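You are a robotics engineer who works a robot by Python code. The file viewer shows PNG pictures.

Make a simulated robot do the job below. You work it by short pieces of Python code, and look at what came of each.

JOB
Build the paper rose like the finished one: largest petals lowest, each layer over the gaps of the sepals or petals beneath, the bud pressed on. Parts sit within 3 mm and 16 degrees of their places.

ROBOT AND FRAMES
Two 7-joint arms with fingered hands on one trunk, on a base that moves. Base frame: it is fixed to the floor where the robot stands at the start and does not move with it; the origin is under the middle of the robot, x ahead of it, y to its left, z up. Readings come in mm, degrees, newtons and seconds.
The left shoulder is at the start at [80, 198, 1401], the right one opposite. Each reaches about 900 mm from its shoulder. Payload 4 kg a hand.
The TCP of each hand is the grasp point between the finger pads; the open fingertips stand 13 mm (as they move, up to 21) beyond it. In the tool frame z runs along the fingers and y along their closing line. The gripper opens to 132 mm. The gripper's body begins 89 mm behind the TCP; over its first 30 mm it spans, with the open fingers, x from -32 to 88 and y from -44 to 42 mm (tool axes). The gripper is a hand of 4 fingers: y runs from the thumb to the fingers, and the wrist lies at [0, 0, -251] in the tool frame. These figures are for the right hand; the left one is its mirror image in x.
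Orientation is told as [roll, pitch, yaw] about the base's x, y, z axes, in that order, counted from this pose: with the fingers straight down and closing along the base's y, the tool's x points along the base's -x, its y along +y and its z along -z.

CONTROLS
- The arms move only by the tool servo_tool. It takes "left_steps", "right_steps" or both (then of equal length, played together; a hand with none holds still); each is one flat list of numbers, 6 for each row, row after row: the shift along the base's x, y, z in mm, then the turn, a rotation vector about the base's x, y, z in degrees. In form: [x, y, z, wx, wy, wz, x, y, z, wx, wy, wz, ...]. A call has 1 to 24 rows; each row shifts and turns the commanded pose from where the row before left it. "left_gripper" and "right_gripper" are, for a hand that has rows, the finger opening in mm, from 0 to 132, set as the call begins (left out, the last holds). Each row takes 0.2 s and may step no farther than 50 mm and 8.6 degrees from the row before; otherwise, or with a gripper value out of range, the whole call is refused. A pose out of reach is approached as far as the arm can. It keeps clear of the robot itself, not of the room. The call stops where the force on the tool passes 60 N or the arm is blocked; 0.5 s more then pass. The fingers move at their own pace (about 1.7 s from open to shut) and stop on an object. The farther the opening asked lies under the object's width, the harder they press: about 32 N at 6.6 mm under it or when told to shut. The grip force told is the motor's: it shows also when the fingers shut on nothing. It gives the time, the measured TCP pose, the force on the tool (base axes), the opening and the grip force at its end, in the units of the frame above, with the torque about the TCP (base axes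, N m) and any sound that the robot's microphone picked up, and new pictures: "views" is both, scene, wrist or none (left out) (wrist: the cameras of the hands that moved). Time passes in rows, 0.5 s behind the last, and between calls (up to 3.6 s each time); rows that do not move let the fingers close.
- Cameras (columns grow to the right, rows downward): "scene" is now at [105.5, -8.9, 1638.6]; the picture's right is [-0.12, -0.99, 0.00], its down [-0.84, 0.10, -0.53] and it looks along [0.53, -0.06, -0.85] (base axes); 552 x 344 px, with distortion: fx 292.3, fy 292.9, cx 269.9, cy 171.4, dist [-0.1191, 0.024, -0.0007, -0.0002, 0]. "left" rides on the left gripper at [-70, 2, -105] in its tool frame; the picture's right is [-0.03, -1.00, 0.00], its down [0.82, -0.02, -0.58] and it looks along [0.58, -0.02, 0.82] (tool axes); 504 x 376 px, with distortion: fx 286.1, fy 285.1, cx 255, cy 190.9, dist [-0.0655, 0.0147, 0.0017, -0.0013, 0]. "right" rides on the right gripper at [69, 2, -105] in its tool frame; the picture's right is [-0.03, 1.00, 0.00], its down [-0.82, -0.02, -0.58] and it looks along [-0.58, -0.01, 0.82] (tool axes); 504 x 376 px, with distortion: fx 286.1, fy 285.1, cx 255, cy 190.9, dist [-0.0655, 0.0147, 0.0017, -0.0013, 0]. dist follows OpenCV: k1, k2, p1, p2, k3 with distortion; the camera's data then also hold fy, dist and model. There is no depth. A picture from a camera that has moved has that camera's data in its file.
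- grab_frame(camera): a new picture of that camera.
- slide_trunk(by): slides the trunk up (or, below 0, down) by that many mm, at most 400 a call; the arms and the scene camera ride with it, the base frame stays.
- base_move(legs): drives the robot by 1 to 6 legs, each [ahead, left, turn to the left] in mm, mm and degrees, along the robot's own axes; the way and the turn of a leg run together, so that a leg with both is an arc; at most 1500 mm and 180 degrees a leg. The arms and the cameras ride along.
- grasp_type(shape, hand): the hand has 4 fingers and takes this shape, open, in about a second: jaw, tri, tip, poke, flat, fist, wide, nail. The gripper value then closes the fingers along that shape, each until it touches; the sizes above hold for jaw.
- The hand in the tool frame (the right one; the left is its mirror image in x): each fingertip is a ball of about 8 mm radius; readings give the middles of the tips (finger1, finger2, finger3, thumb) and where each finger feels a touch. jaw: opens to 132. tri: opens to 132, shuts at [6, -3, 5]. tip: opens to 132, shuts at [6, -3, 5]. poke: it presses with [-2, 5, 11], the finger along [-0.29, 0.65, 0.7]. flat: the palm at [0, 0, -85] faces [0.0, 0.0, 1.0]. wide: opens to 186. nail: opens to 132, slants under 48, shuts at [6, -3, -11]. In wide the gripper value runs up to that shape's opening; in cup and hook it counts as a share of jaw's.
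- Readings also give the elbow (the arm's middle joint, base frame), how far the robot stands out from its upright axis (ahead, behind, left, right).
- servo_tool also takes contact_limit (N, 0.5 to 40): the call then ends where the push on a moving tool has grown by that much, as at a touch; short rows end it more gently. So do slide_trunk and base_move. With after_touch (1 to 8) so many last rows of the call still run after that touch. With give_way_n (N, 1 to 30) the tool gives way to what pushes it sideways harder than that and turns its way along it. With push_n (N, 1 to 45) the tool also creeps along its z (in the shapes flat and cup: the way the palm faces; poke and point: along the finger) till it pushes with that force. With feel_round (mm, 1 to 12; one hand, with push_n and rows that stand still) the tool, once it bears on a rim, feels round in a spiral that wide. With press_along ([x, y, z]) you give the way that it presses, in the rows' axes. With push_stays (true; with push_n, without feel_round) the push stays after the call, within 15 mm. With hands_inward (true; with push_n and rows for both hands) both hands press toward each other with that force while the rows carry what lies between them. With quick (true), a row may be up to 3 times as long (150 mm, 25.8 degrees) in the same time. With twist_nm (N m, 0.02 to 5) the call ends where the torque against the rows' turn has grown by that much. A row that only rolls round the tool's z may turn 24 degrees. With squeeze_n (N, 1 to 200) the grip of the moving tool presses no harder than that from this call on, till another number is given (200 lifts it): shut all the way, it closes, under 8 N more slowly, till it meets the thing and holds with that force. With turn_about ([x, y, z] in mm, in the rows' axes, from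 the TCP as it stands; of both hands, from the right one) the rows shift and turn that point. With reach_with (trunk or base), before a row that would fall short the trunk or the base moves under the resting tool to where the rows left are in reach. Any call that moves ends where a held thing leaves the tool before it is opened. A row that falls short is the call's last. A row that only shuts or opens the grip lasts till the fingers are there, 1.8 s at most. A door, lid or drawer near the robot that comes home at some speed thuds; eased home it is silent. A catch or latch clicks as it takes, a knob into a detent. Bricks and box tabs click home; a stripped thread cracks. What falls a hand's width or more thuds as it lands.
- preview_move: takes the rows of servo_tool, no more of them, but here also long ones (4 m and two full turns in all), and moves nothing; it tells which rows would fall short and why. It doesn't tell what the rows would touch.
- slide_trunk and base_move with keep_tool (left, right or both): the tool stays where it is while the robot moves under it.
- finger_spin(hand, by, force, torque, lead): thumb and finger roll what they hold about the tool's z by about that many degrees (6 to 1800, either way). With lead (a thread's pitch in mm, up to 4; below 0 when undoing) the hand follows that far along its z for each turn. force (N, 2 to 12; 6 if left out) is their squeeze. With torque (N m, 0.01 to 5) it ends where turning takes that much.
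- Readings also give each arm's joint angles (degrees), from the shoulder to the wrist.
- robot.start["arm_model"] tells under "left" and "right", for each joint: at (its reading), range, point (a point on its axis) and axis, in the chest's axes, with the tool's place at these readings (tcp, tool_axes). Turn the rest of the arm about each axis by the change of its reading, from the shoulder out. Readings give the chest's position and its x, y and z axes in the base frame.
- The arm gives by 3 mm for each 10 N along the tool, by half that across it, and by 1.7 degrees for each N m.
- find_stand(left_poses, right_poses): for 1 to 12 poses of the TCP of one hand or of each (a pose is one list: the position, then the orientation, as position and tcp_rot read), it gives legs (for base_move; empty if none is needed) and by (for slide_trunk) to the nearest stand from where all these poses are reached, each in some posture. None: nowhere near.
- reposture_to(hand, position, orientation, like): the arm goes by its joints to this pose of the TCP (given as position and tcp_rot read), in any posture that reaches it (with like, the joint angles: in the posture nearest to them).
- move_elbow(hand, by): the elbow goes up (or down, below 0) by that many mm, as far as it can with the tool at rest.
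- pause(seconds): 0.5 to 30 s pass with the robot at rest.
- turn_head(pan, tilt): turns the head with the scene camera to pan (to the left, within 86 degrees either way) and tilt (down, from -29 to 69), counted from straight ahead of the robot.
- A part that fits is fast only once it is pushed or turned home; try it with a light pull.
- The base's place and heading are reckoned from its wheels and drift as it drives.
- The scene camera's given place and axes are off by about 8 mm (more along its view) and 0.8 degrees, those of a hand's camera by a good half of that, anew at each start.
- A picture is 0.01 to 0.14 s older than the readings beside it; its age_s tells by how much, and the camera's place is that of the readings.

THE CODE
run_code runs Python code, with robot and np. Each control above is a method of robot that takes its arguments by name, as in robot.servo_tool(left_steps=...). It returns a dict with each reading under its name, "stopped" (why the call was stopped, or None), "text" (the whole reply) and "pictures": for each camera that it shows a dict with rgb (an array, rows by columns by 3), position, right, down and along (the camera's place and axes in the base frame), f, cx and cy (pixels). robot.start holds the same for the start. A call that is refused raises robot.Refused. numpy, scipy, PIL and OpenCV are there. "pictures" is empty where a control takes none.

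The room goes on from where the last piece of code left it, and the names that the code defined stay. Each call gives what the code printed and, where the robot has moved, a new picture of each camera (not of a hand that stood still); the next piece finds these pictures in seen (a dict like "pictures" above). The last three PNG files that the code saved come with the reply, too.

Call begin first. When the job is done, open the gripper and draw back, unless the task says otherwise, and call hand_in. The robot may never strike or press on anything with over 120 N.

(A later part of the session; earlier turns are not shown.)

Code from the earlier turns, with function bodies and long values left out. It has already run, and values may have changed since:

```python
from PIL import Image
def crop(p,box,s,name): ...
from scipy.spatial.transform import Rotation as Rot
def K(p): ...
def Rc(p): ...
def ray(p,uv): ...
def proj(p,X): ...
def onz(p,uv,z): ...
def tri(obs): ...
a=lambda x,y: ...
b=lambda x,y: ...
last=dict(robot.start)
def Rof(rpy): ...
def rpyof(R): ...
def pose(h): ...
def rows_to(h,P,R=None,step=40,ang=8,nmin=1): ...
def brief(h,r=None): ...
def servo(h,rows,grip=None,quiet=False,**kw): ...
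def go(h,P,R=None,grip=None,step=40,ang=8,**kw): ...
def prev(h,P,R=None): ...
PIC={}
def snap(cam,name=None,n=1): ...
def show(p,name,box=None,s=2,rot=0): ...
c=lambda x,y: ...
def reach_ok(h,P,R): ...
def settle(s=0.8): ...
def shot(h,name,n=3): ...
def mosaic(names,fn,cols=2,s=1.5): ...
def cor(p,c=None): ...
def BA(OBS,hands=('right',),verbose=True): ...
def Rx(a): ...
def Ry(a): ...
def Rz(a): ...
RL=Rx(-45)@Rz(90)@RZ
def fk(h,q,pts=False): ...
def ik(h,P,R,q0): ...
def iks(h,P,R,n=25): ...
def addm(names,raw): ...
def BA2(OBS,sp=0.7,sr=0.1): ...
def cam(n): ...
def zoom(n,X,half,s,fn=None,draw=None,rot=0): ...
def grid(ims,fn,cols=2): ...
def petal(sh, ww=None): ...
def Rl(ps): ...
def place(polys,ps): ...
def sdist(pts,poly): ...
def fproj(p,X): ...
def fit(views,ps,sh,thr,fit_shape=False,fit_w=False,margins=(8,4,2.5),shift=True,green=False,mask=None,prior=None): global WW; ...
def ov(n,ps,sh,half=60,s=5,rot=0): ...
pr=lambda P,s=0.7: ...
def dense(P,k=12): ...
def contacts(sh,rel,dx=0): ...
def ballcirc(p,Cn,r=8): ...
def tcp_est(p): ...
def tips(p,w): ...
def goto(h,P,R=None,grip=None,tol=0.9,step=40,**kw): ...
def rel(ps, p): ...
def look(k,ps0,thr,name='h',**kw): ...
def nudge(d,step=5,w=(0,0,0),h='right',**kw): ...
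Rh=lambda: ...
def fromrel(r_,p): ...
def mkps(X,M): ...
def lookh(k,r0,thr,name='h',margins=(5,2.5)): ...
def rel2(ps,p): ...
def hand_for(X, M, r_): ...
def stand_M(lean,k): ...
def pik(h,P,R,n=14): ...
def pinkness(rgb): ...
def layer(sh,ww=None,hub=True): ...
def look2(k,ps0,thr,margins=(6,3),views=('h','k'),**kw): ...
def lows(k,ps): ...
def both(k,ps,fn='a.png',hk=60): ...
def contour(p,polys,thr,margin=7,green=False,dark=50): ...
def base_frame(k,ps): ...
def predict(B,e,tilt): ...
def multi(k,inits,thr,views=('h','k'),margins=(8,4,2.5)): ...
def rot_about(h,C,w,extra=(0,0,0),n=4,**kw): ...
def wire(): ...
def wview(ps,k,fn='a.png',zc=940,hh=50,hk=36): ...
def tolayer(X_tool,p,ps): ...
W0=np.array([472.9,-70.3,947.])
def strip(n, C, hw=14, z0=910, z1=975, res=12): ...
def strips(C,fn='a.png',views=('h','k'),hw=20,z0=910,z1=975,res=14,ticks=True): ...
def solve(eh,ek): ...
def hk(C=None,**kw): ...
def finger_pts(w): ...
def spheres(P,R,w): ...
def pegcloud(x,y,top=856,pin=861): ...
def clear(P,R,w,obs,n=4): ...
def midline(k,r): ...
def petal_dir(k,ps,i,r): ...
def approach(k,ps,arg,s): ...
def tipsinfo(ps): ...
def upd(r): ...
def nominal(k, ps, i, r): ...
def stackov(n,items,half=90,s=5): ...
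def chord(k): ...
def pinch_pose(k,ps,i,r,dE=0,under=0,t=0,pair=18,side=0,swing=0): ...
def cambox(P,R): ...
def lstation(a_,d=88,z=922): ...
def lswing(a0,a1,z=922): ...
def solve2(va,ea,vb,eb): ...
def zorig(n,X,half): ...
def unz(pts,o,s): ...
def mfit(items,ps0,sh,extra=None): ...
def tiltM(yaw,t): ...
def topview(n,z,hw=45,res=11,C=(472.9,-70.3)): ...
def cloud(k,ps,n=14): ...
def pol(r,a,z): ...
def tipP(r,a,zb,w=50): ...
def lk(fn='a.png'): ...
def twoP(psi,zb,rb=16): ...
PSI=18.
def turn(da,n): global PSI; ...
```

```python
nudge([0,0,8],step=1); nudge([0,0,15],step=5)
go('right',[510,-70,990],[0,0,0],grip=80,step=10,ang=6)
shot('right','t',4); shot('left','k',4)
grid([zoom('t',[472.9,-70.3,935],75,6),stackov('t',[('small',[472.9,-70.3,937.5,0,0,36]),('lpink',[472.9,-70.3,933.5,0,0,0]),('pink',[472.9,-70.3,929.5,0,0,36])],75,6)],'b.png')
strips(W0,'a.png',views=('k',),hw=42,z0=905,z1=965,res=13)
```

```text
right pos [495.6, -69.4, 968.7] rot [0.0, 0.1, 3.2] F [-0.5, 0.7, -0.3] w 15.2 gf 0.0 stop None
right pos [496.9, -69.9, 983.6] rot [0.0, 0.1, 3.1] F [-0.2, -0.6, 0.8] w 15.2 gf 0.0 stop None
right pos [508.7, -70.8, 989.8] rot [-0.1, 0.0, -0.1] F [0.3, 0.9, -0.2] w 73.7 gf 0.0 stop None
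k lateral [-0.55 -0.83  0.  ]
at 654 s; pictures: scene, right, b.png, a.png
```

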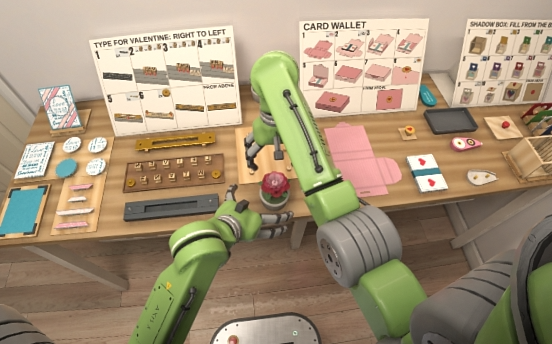

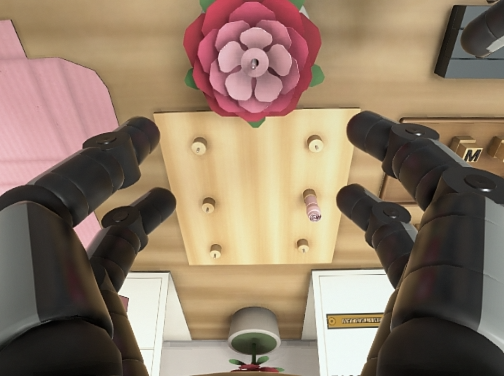

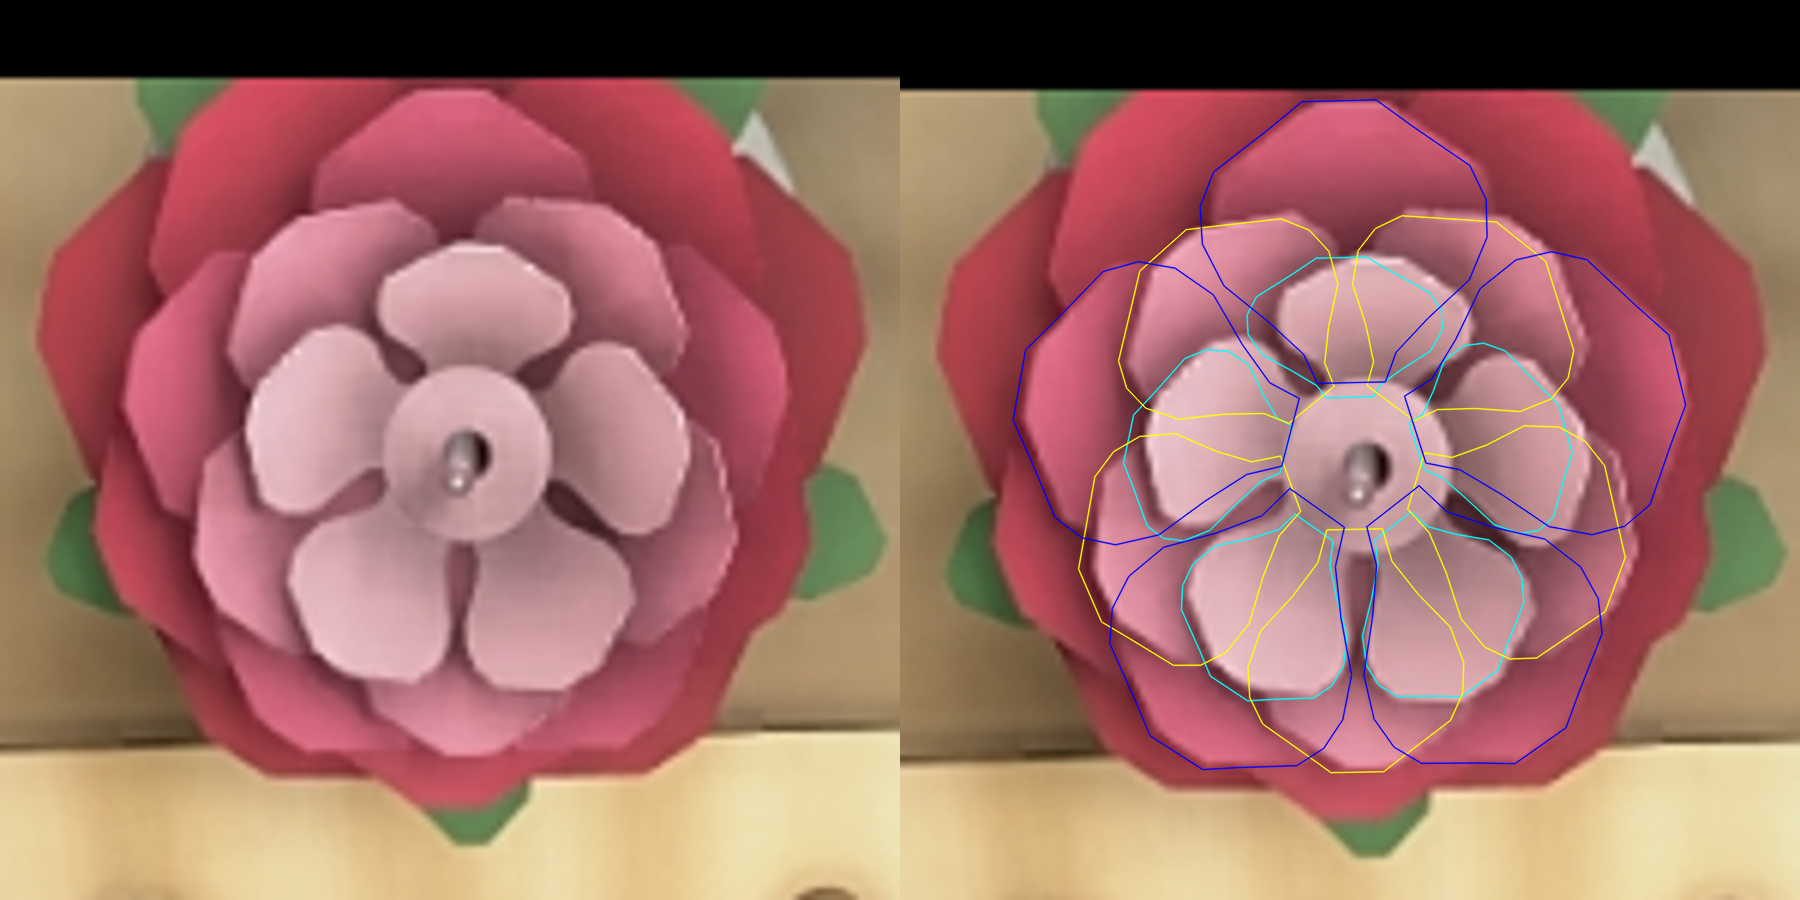

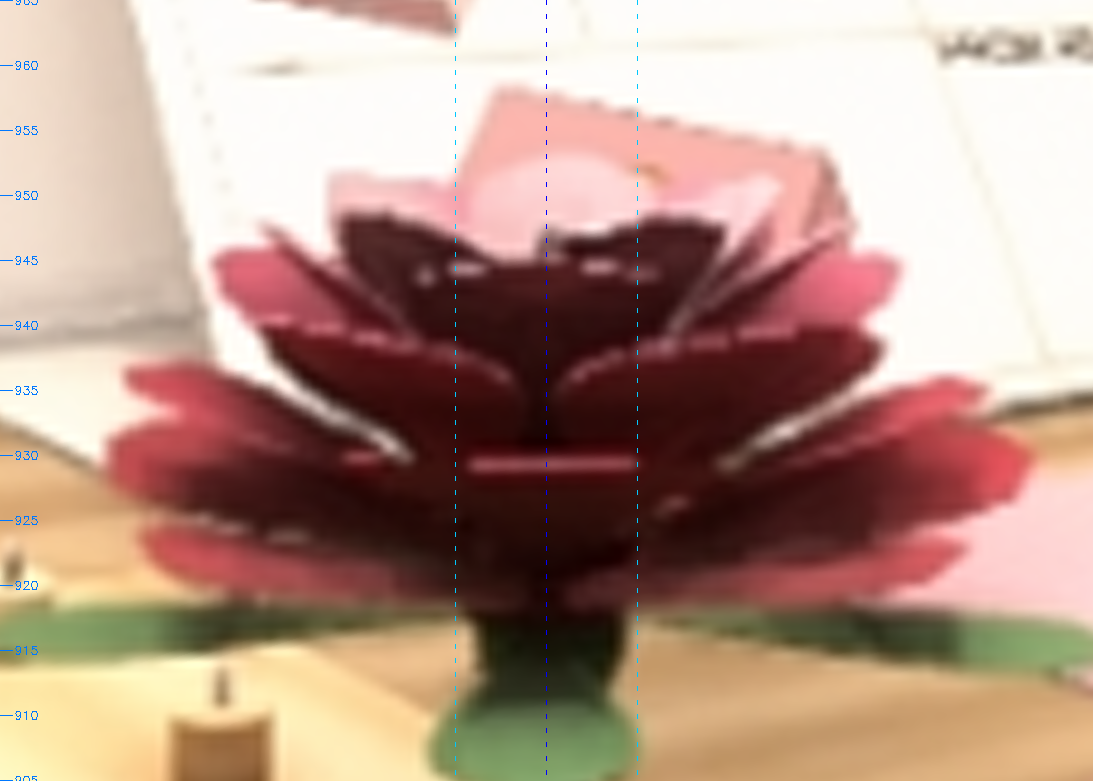

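```python
print(lswing(55,0,z=960))
go('left',[490,70,965],RL,step=20,quiet=True)
BUD=np.array([626.7,-15.5,0])
PL=np.array([615,72,905]); print(reach_ok('left',PL,RL))
go('left',[615,72,960],RL,step=25,quiet=True); go('left',PL,RL,step=15,contact_limit=5)
P=BUD+[18,0,915]; print(reach_ok('right',P,Rof([0,0,0])),reach_ok('right',BUD+[18,0,875],Rof([0,0,0])))
go('right',[P[0],P[1]-15,990],[0,0,0],grip=30,step=25,quiet=True)
shot('left','k',4); shot('right','h',3)
strips(BUD,views=('k',),hw=20,z0=840,z1=895,res=16)
```

```text
True
True
left pos [613.9, 71.1, 906.1] rot [0.0, 45.0, 90.2] F [0.2, -0.2, -0.1] w 131.9 gf 0.1 stop None
True True
k lateral [-1.   -0.09  0.  ]
at 668 s; pictures: scene, right, left, a.png
```

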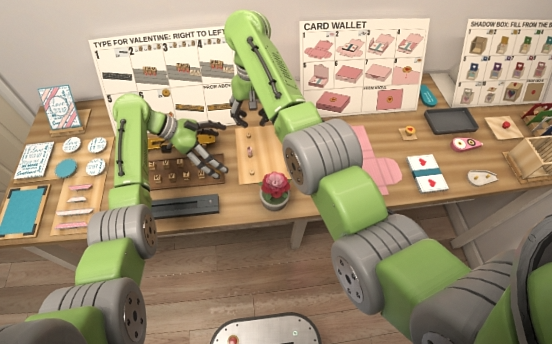

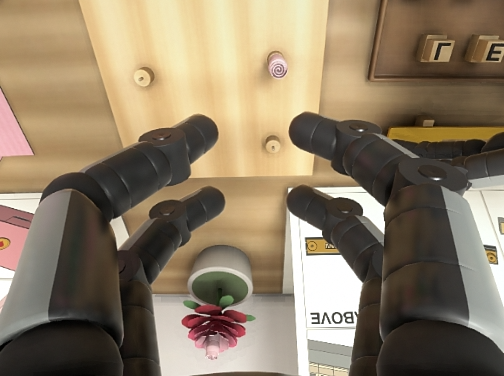

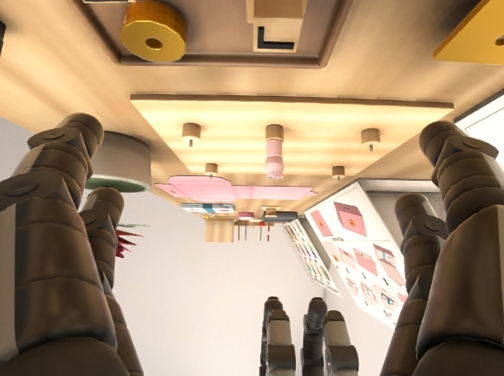

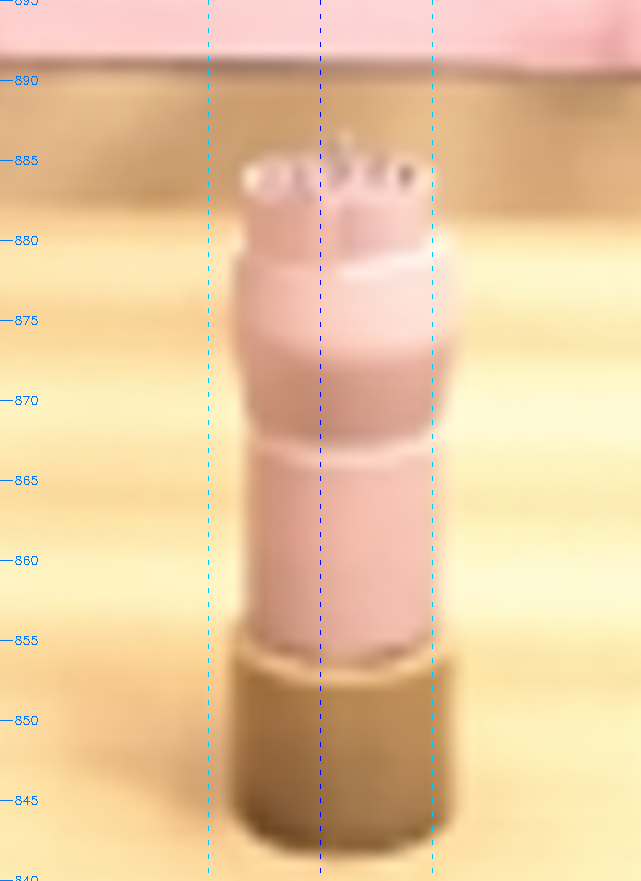

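```python
go('left',[615,85,905],RL,step=15,quiet=True)
goto('right',BUD+[18,0,900],[0,0,0],grip=26,step=20)
shot('left','k',4); shot('right','h',4)
strips(BUD,views=('k','h'),hw=28,z0=850,z1=910,res=13)
print(last['right_fingertips'])
```

```text
right pos [645.5, -14.6, 900.1] rot [-0.1, 0.0, -0.1] F [0.5, -0.4, 1.0] w 26.8 gf 0.1 stop None
k lateral [-1.   -0.08  0.  ]
h lateral [-0.09 -1.    0.  ]
[[18.3, 21.4, 5.0], [-18.0, 21.1, 5.5], [-18.4, -21.4, 5.1], [17.2, -21.2, 4.1]]
at 674 s; pictures: scene, right, left, a.png
```

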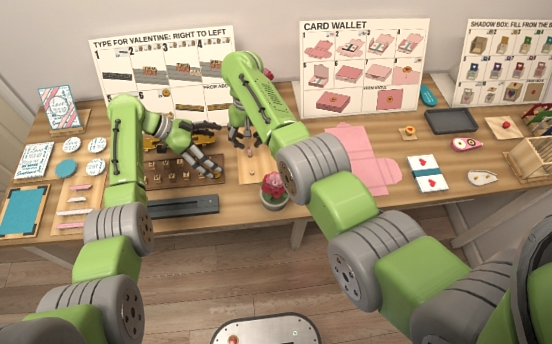

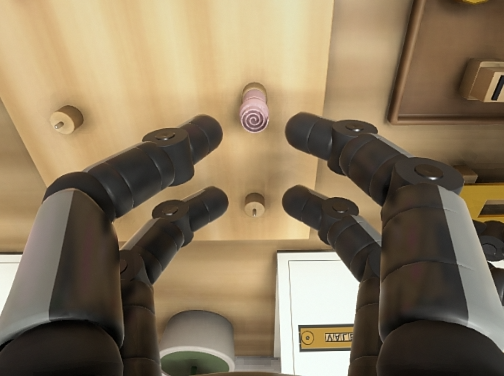

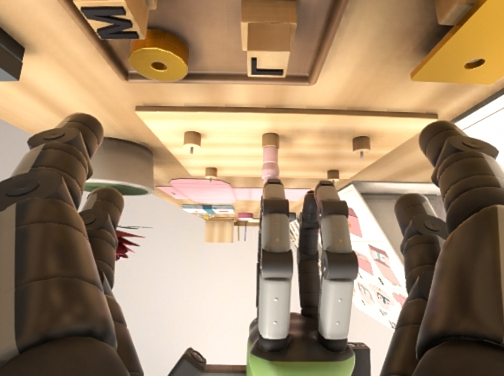

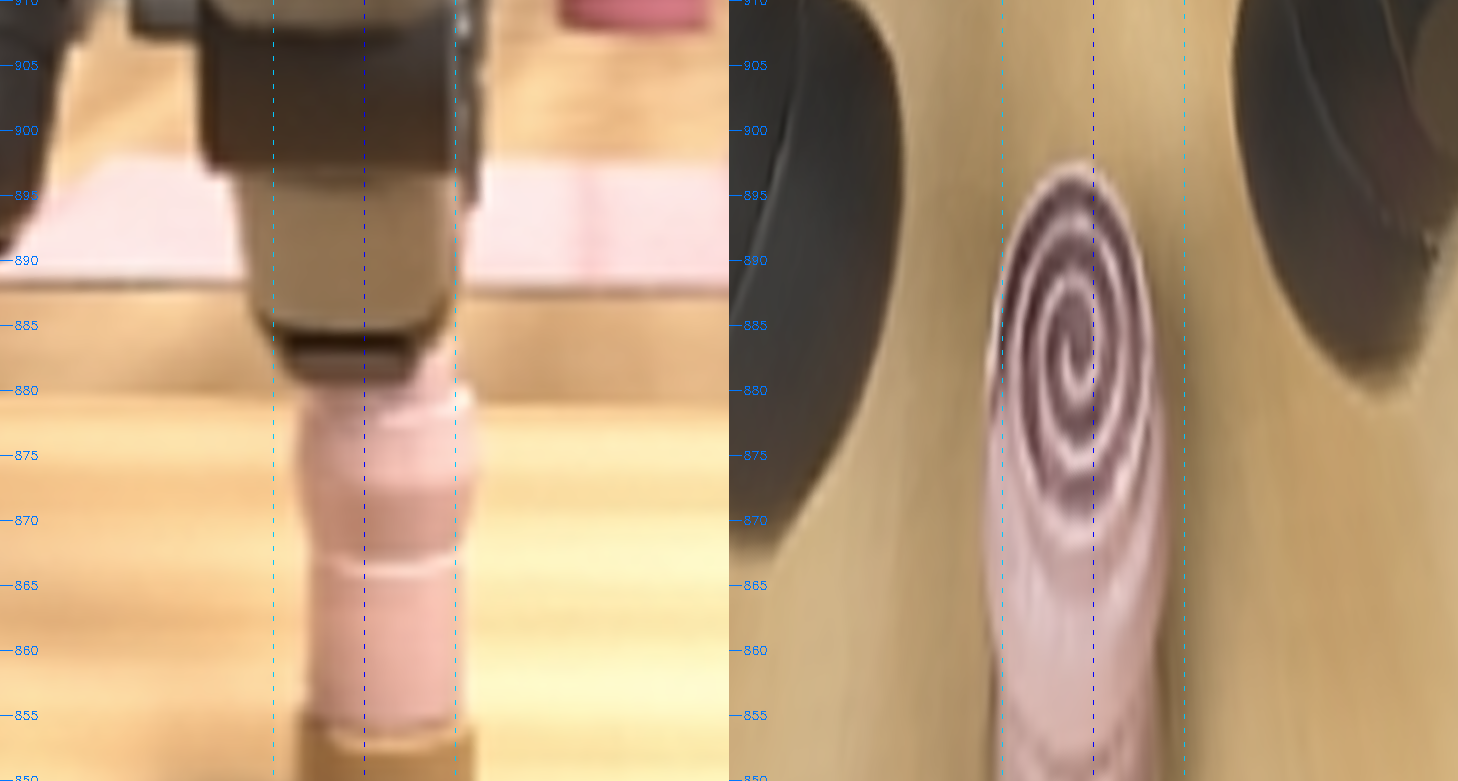

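```python
nudge([-1.0,-0.4,-18.5],step=3,contact_limit=3)
shot('left','k',4); shot('right','h',4)
strips(BUD,views=('k','h'),hw=28,z0=845,z1=905,res=13)
print(tcp_est(PIC['h']), last['right_fingertips'])
```

```text
right pos [645.3, -14.6, 881.3] rot [-0.1, 0.0, 0.0] F [-0.1, -0.6, -0.6] w 26.8 gf 0.1 stop None
k lateral [-1.   -0.08  0.  ]
h lateral [-0.09 -1.    0.  ]
[645.1        -15.14162822 881.25182529] [[18.3, 21.4, 5.0], [-18.0, 21.1, 5.5], [-18.4, -21.4, 5.1], [17.2, -21.2, 4.1]]
at 677 s; pictures: scene, right, a.png
```

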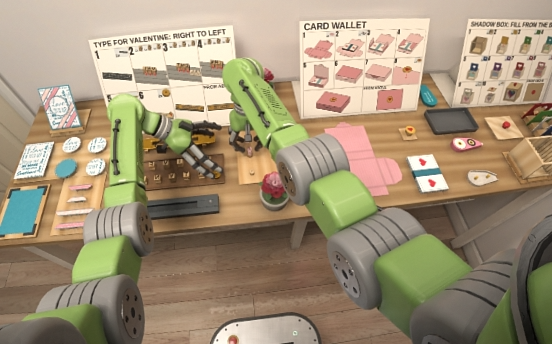

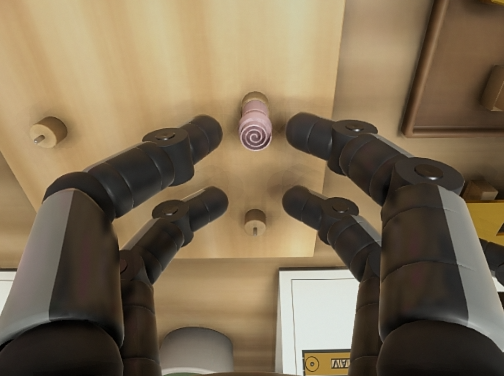

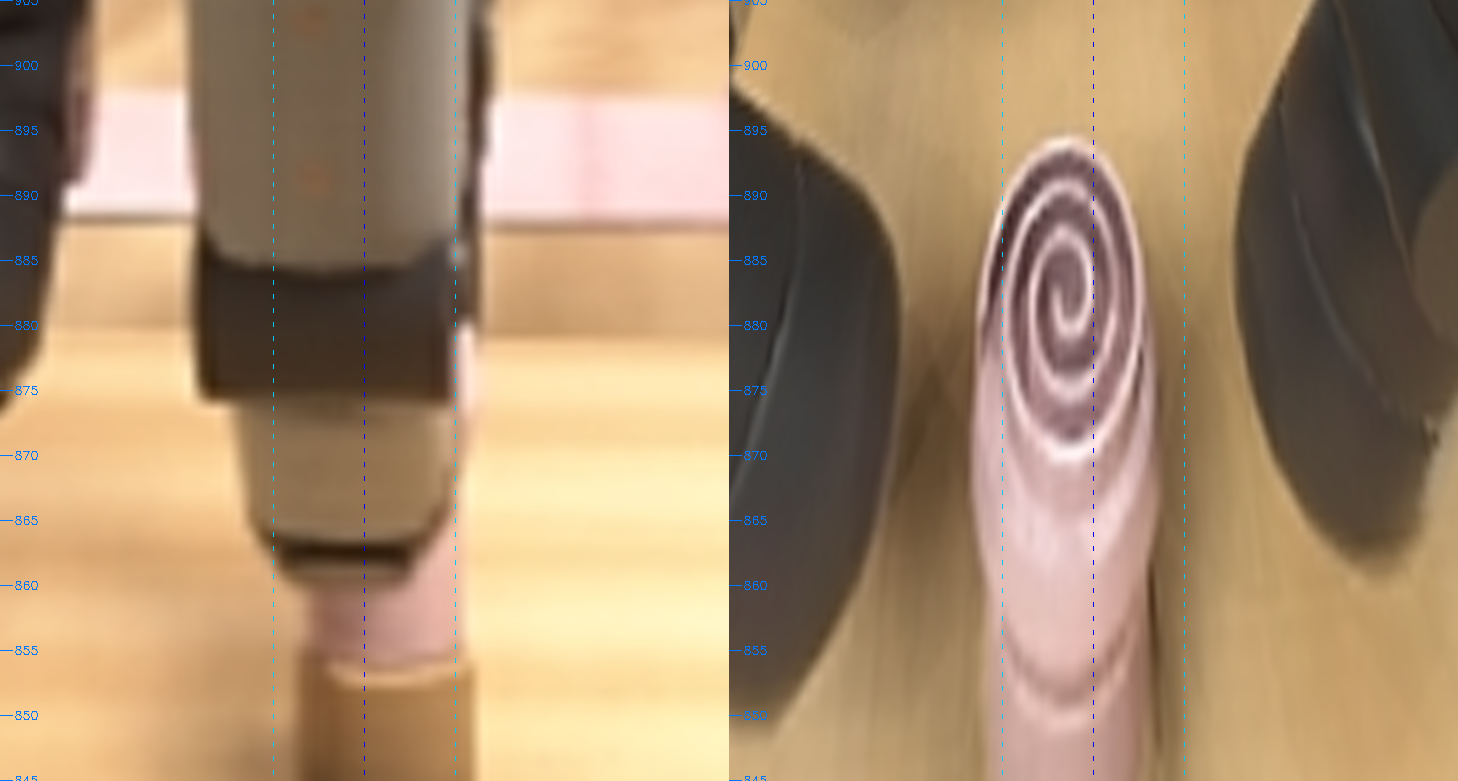

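```python
nudge([-1.2,0,-0.5],step=1)
shot('right','h',2); print(tcp_est(PIC['h']))
servo('right',[[0]*6]*8,0,squeeze_n=5); settle(1); brief('right')
shot('left','k',4); shot('right','h',4)
strips(BUD,views=('k','h'),hw=28,z0=845,z1=905,res=13)
print(tcp_est(PIC['h']), last['right_fingertips'],last.get('right_touch'))
```

```text
right pos [645.1, -16.0, 881.1] rot [-0.1, 0.0, -0.1] F [-0.3, 0.2, -0.1] w 26.8 gf 0.1 stop None
[645.05       -16.09162822 881.35182529]
right pos [645.3, -16.0, 881.1] rot [-0.1, 0.0, 0.0] F [-0.4, -0.8, -0.4] w 5.1 gf 5.0 stop None
right pos [645.3, -16.0, 881.1] rot [-0.1, 0.0, 0.0] F [0.5, 0.5, -0.5] w 5.1 gf 5.1 stop None
k lateral [-1.   -0.08  0.  ]
h lateral [-0.07 -1.    0.  ]
[645.1        -16.09162822 881.35182529] [[17.6, 12.7, 4.7], [-18.3, 7.2, 4.9], [-18.6, -4.4, 4.8], [17.8, -12.6, 4.8]] [[17.3, 6.7, 5.3], None, None, [18.3, -6.4, 4.7]]
at 684 s; pictures: scene, right, a.png
```

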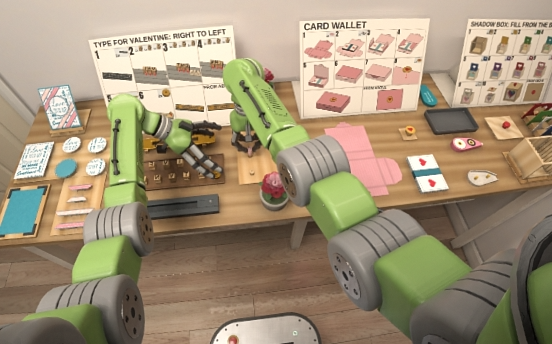

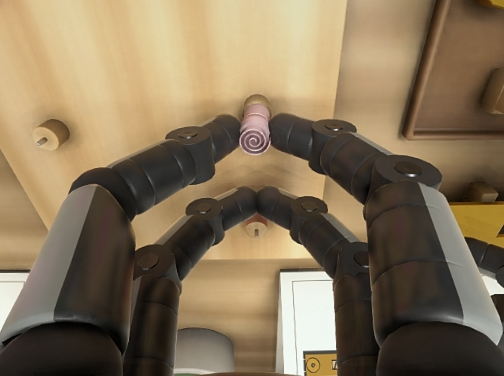

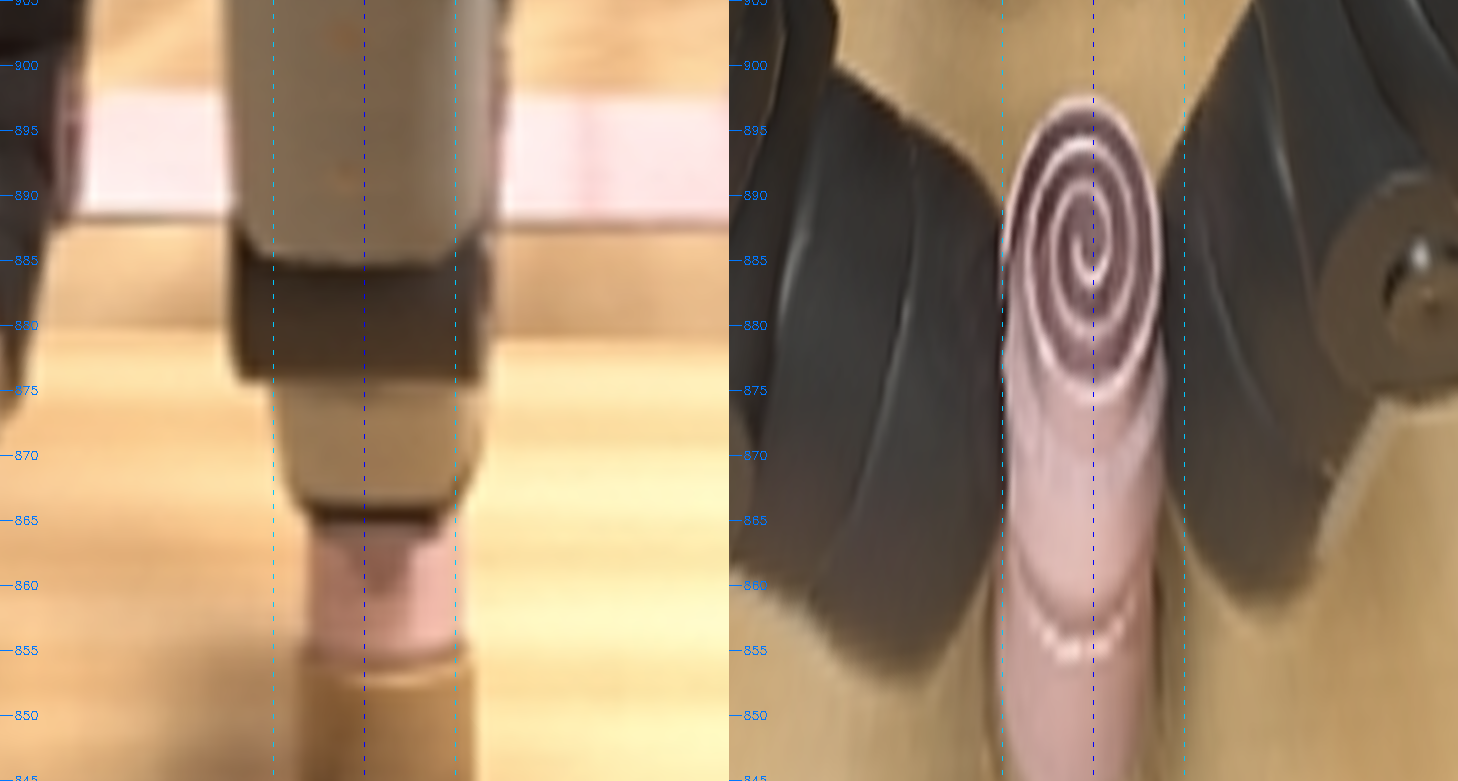

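```python
r=nudge([0,0,9],step=1.5,contact_limit=3)
if not r['stopped']: nudge([0,0,26],step=5)
shot('left','k',4); shot('right','h',4)
strips(BUD,views=('k','h'),hw=28,z0=870,z1=930,res=13)
print(tcp_est(PIC['h']), last['right_fingertips'],last.get('right_touch'))
```

```text
right pos [644.6, -16.3, 889.9] rot [-0.1, 0.0, 0.0] F [0.0, -0.3, 0.1] w 5.1 gf 5.3 stop None
right pos [645.1, -16.2, 916.9] rot [-0.1, -0.1, -0.1] F [0.4, 0.4, -0.5] w 5.1 gf 5.3 stop None
k lateral [-1.   -0.08  0.  ]
h lateral [-0.06 -1.    0.  ]
[644.85       -16.59162822 916.70182529] [[17.6, 12.7, 4.7], [-18.3, 7.2, 4.9], [-18.6, -4.4, 4.8], [17.8, -12.6, 4.8]] [[18.0, 7.2, 4.7], None, None, [18.6, -5.4, 4.5]]
at 688 s; pictures: scene, right, a.png
```

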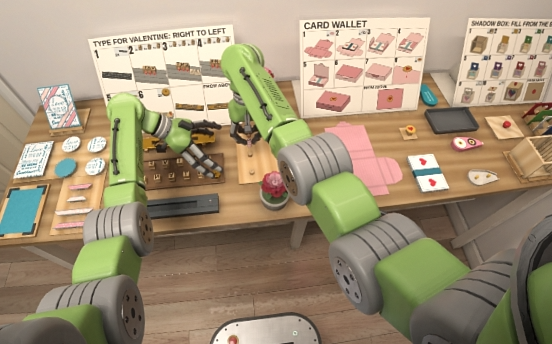

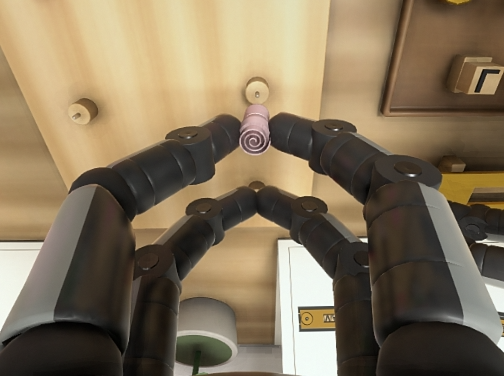

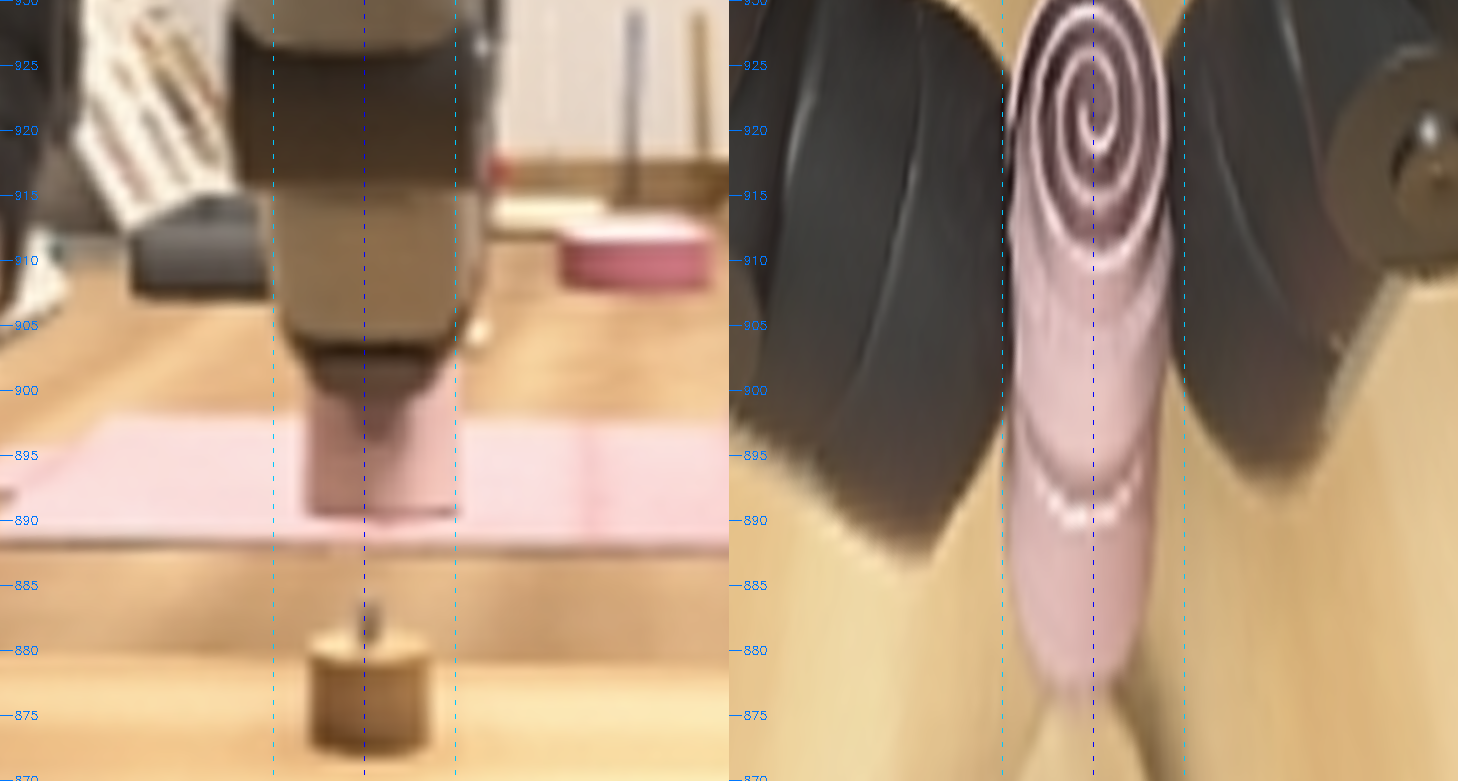

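```python
nudge([0,0,95],step=15)
shot('left','k',5); zoom('k',BUD+[0,0,992],30,14,'b.png',rot=180)
go('right',[491,-70.3,1011],None,step=20)
go('left',[615,85,965],RL,step=20,quiet=True); go('left',[490,70,965],RL,step=25,quiet=True)
P_,R_=lstation(17,z=960); go('left',P_,R_,step=15,ang=5)
goto('right',[490.9,-70.3,983],[0,0,0],step=6)
shot('left','k',4); shot('right','h',4)
strips(W0,views=('k','h'),hw=22,z0=930,z1=990,res=14)
```

```text
right pos [643.4, -15.7, 1011.7] rot [-0.1, -0.1, 0.0] F [-0.8, -0.2, 1.2] w 5.1 gf 5.2 stop None
right pos [491.5, -68.7, 1011.3] rot [0.0, 0.1, 0.0] F [-0.1, 0.4, -0.8] w 5.1 gf 5.5 stop None
left pos [446.7, 12.4, 959.7] rot [0.0, 45.2, 106.9] F [0.1, 0.9, -0.7] w 131.9 gf 0.1 stop None
right pos [490.8, -70.2, 983.1] rot [0.0, 0.1, -0.1] F [1.1, 0.1, -1.1] w 5.1 gf 5.2 stop None
k lateral [-0.95 -0.32  0.  ]
h lateral [-0.08 -1.    0.  ]
at 704 s; pictures: scene, right, left, b.png, a.png
```

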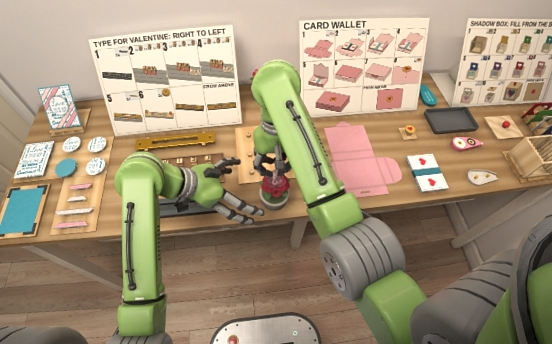

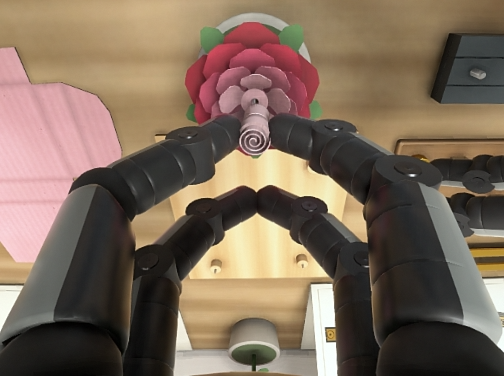

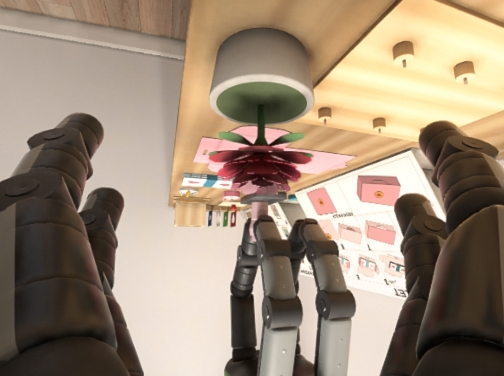

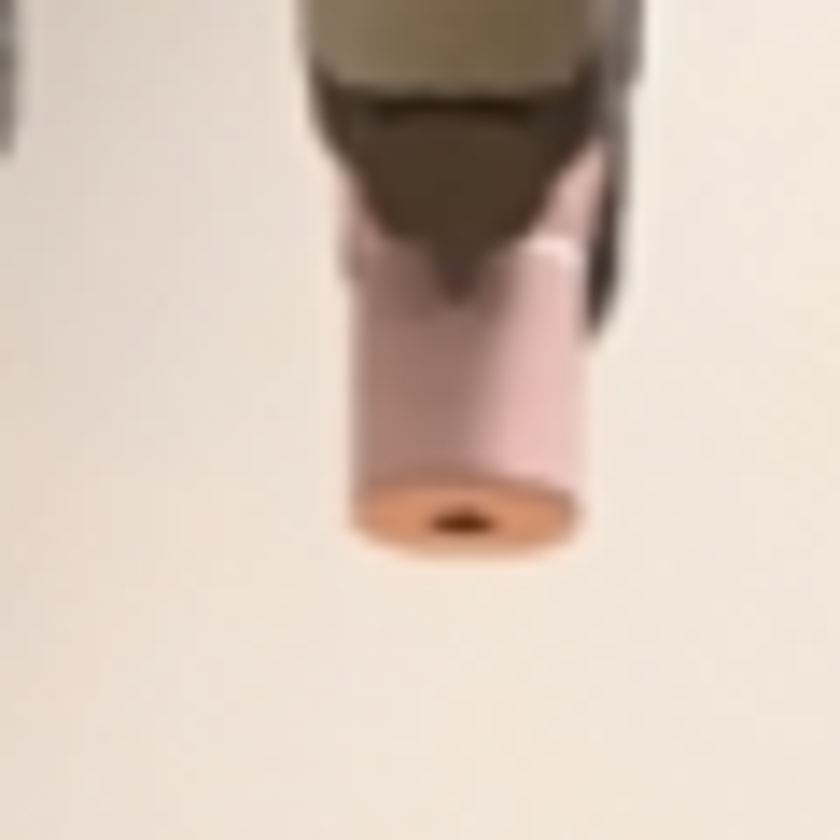

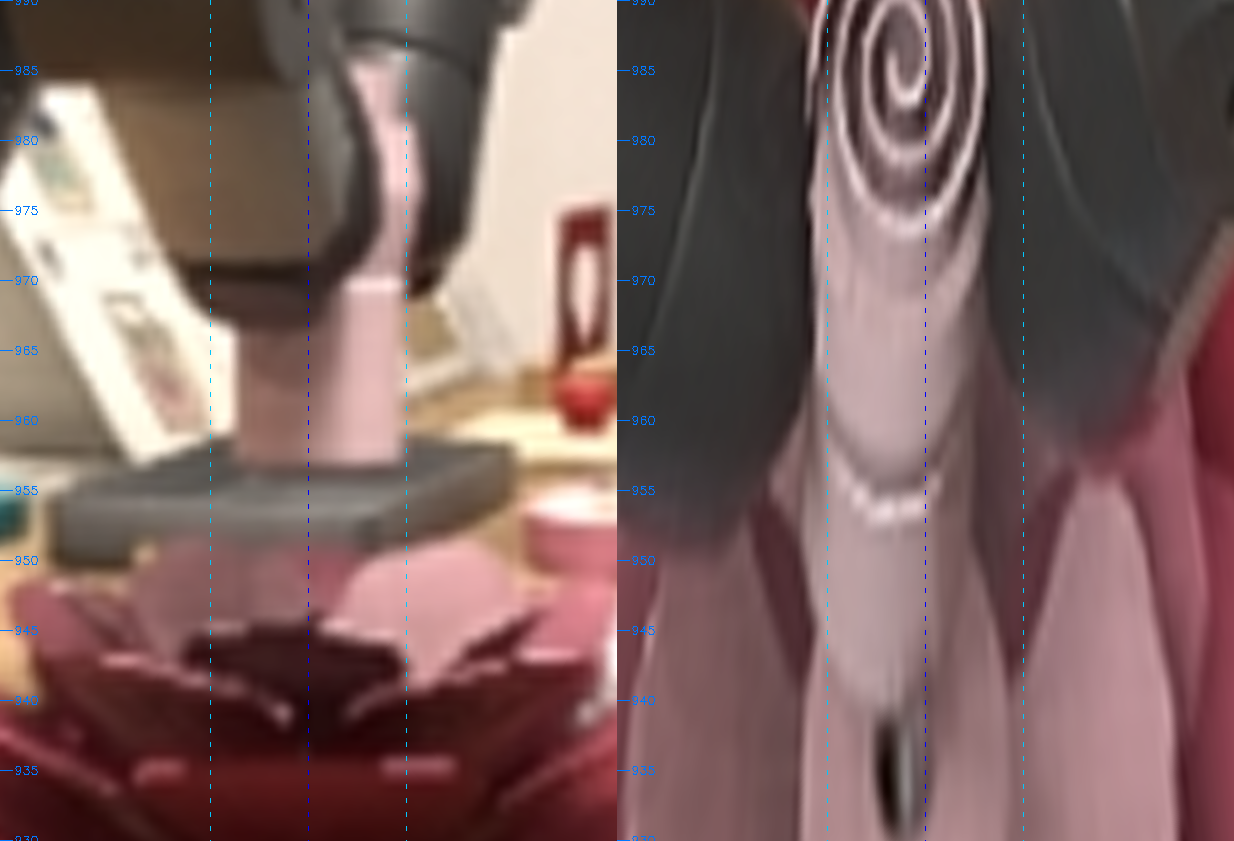

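```python
nudge([0,0,-5],step=2,contact_limit=3)
print(lswing(17,-21,z=968)); shot('left','k',5)
print(lswing(-21,52,z=968)); shot('left','k2',5); shot('right','h',4)
strips(W0,views=('k','k2','h'),hw=13,z0=932,z1=982,res=19)
```

```text
right pos [489.2, -68.7, 977.3] rot [0.0, 0.1, -0.1] F [0.5, -1.1, 0.2] w 5.1 gf 4.4 stop None
True
True
k lateral [-0.94  0.33  0.  ]
k2 lateral [-0.6 -0.8  0. ]
h lateral [-0.1 -1.   0. ]
at 716 s; pictures: scene, right, left, a.png
```

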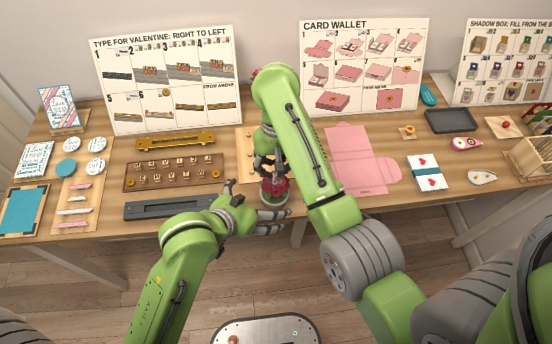

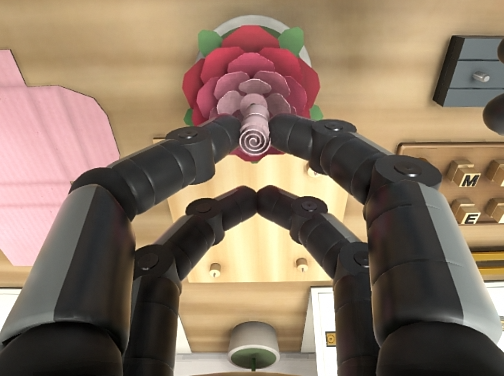

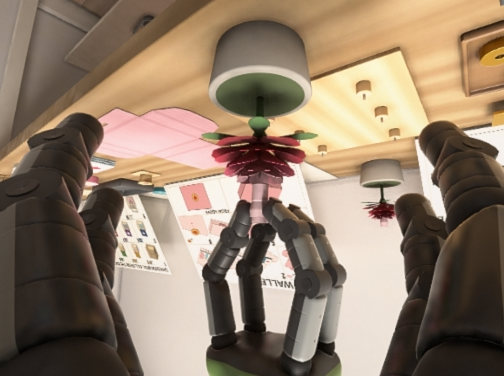

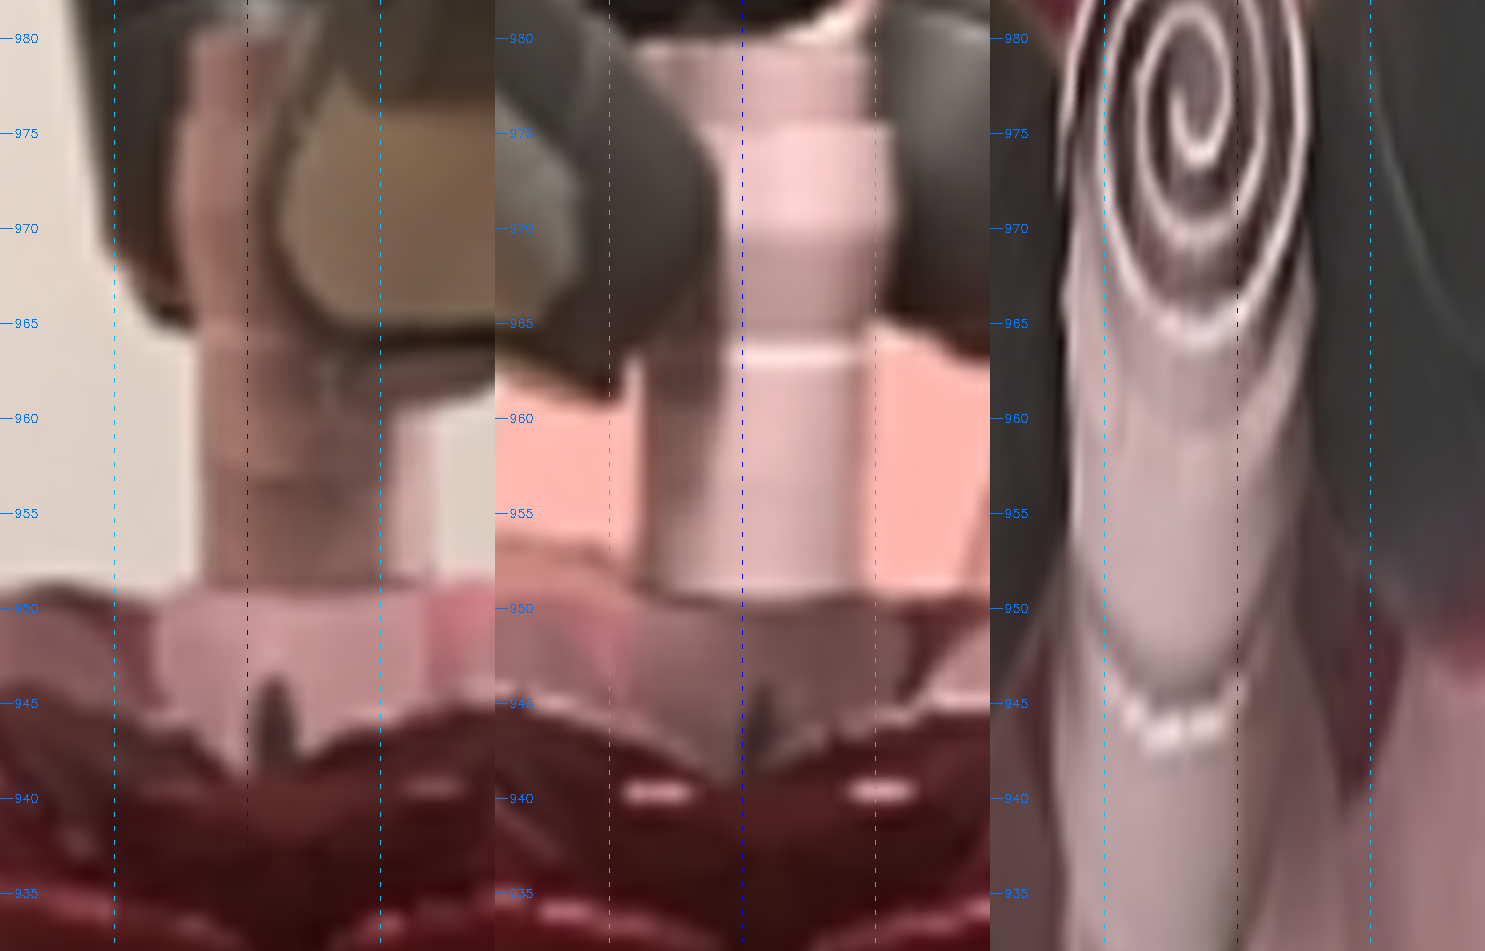

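```python
d=solve2('k',2.26,'k2',-0.55)
w=np.array([-2.3,-0.8,0]); off=np.array([-18,0,-26.]); dR=Rot.from_rotvec(w,degrees=True).as_matrix()
nudge(-d-(dR@off-off)+[0,0,-2.5],step=1,w=w,contact_limit=3)
shot('left','k2',5)
print(lswing(52,-21,z=968)); shot('left','k',5); shot('right','h',4)
strips(W0,views=('k','k2'),hw=14,z0=936,z1=970,res=26)
```

```text
error [-1.71  1.95]
right pos [491.2, -70.1, 976.2] rot [-2.3, -1.0, 0.0] F [-0.3, 0.2, 0.2] w 5.1 gf 4.5 stop None
True
k lateral [-0.94  0.33  0.  ]
k2 lateral [-0.6 -0.8  0. ]
at 725 s; pictures: scene, left, a.png
```

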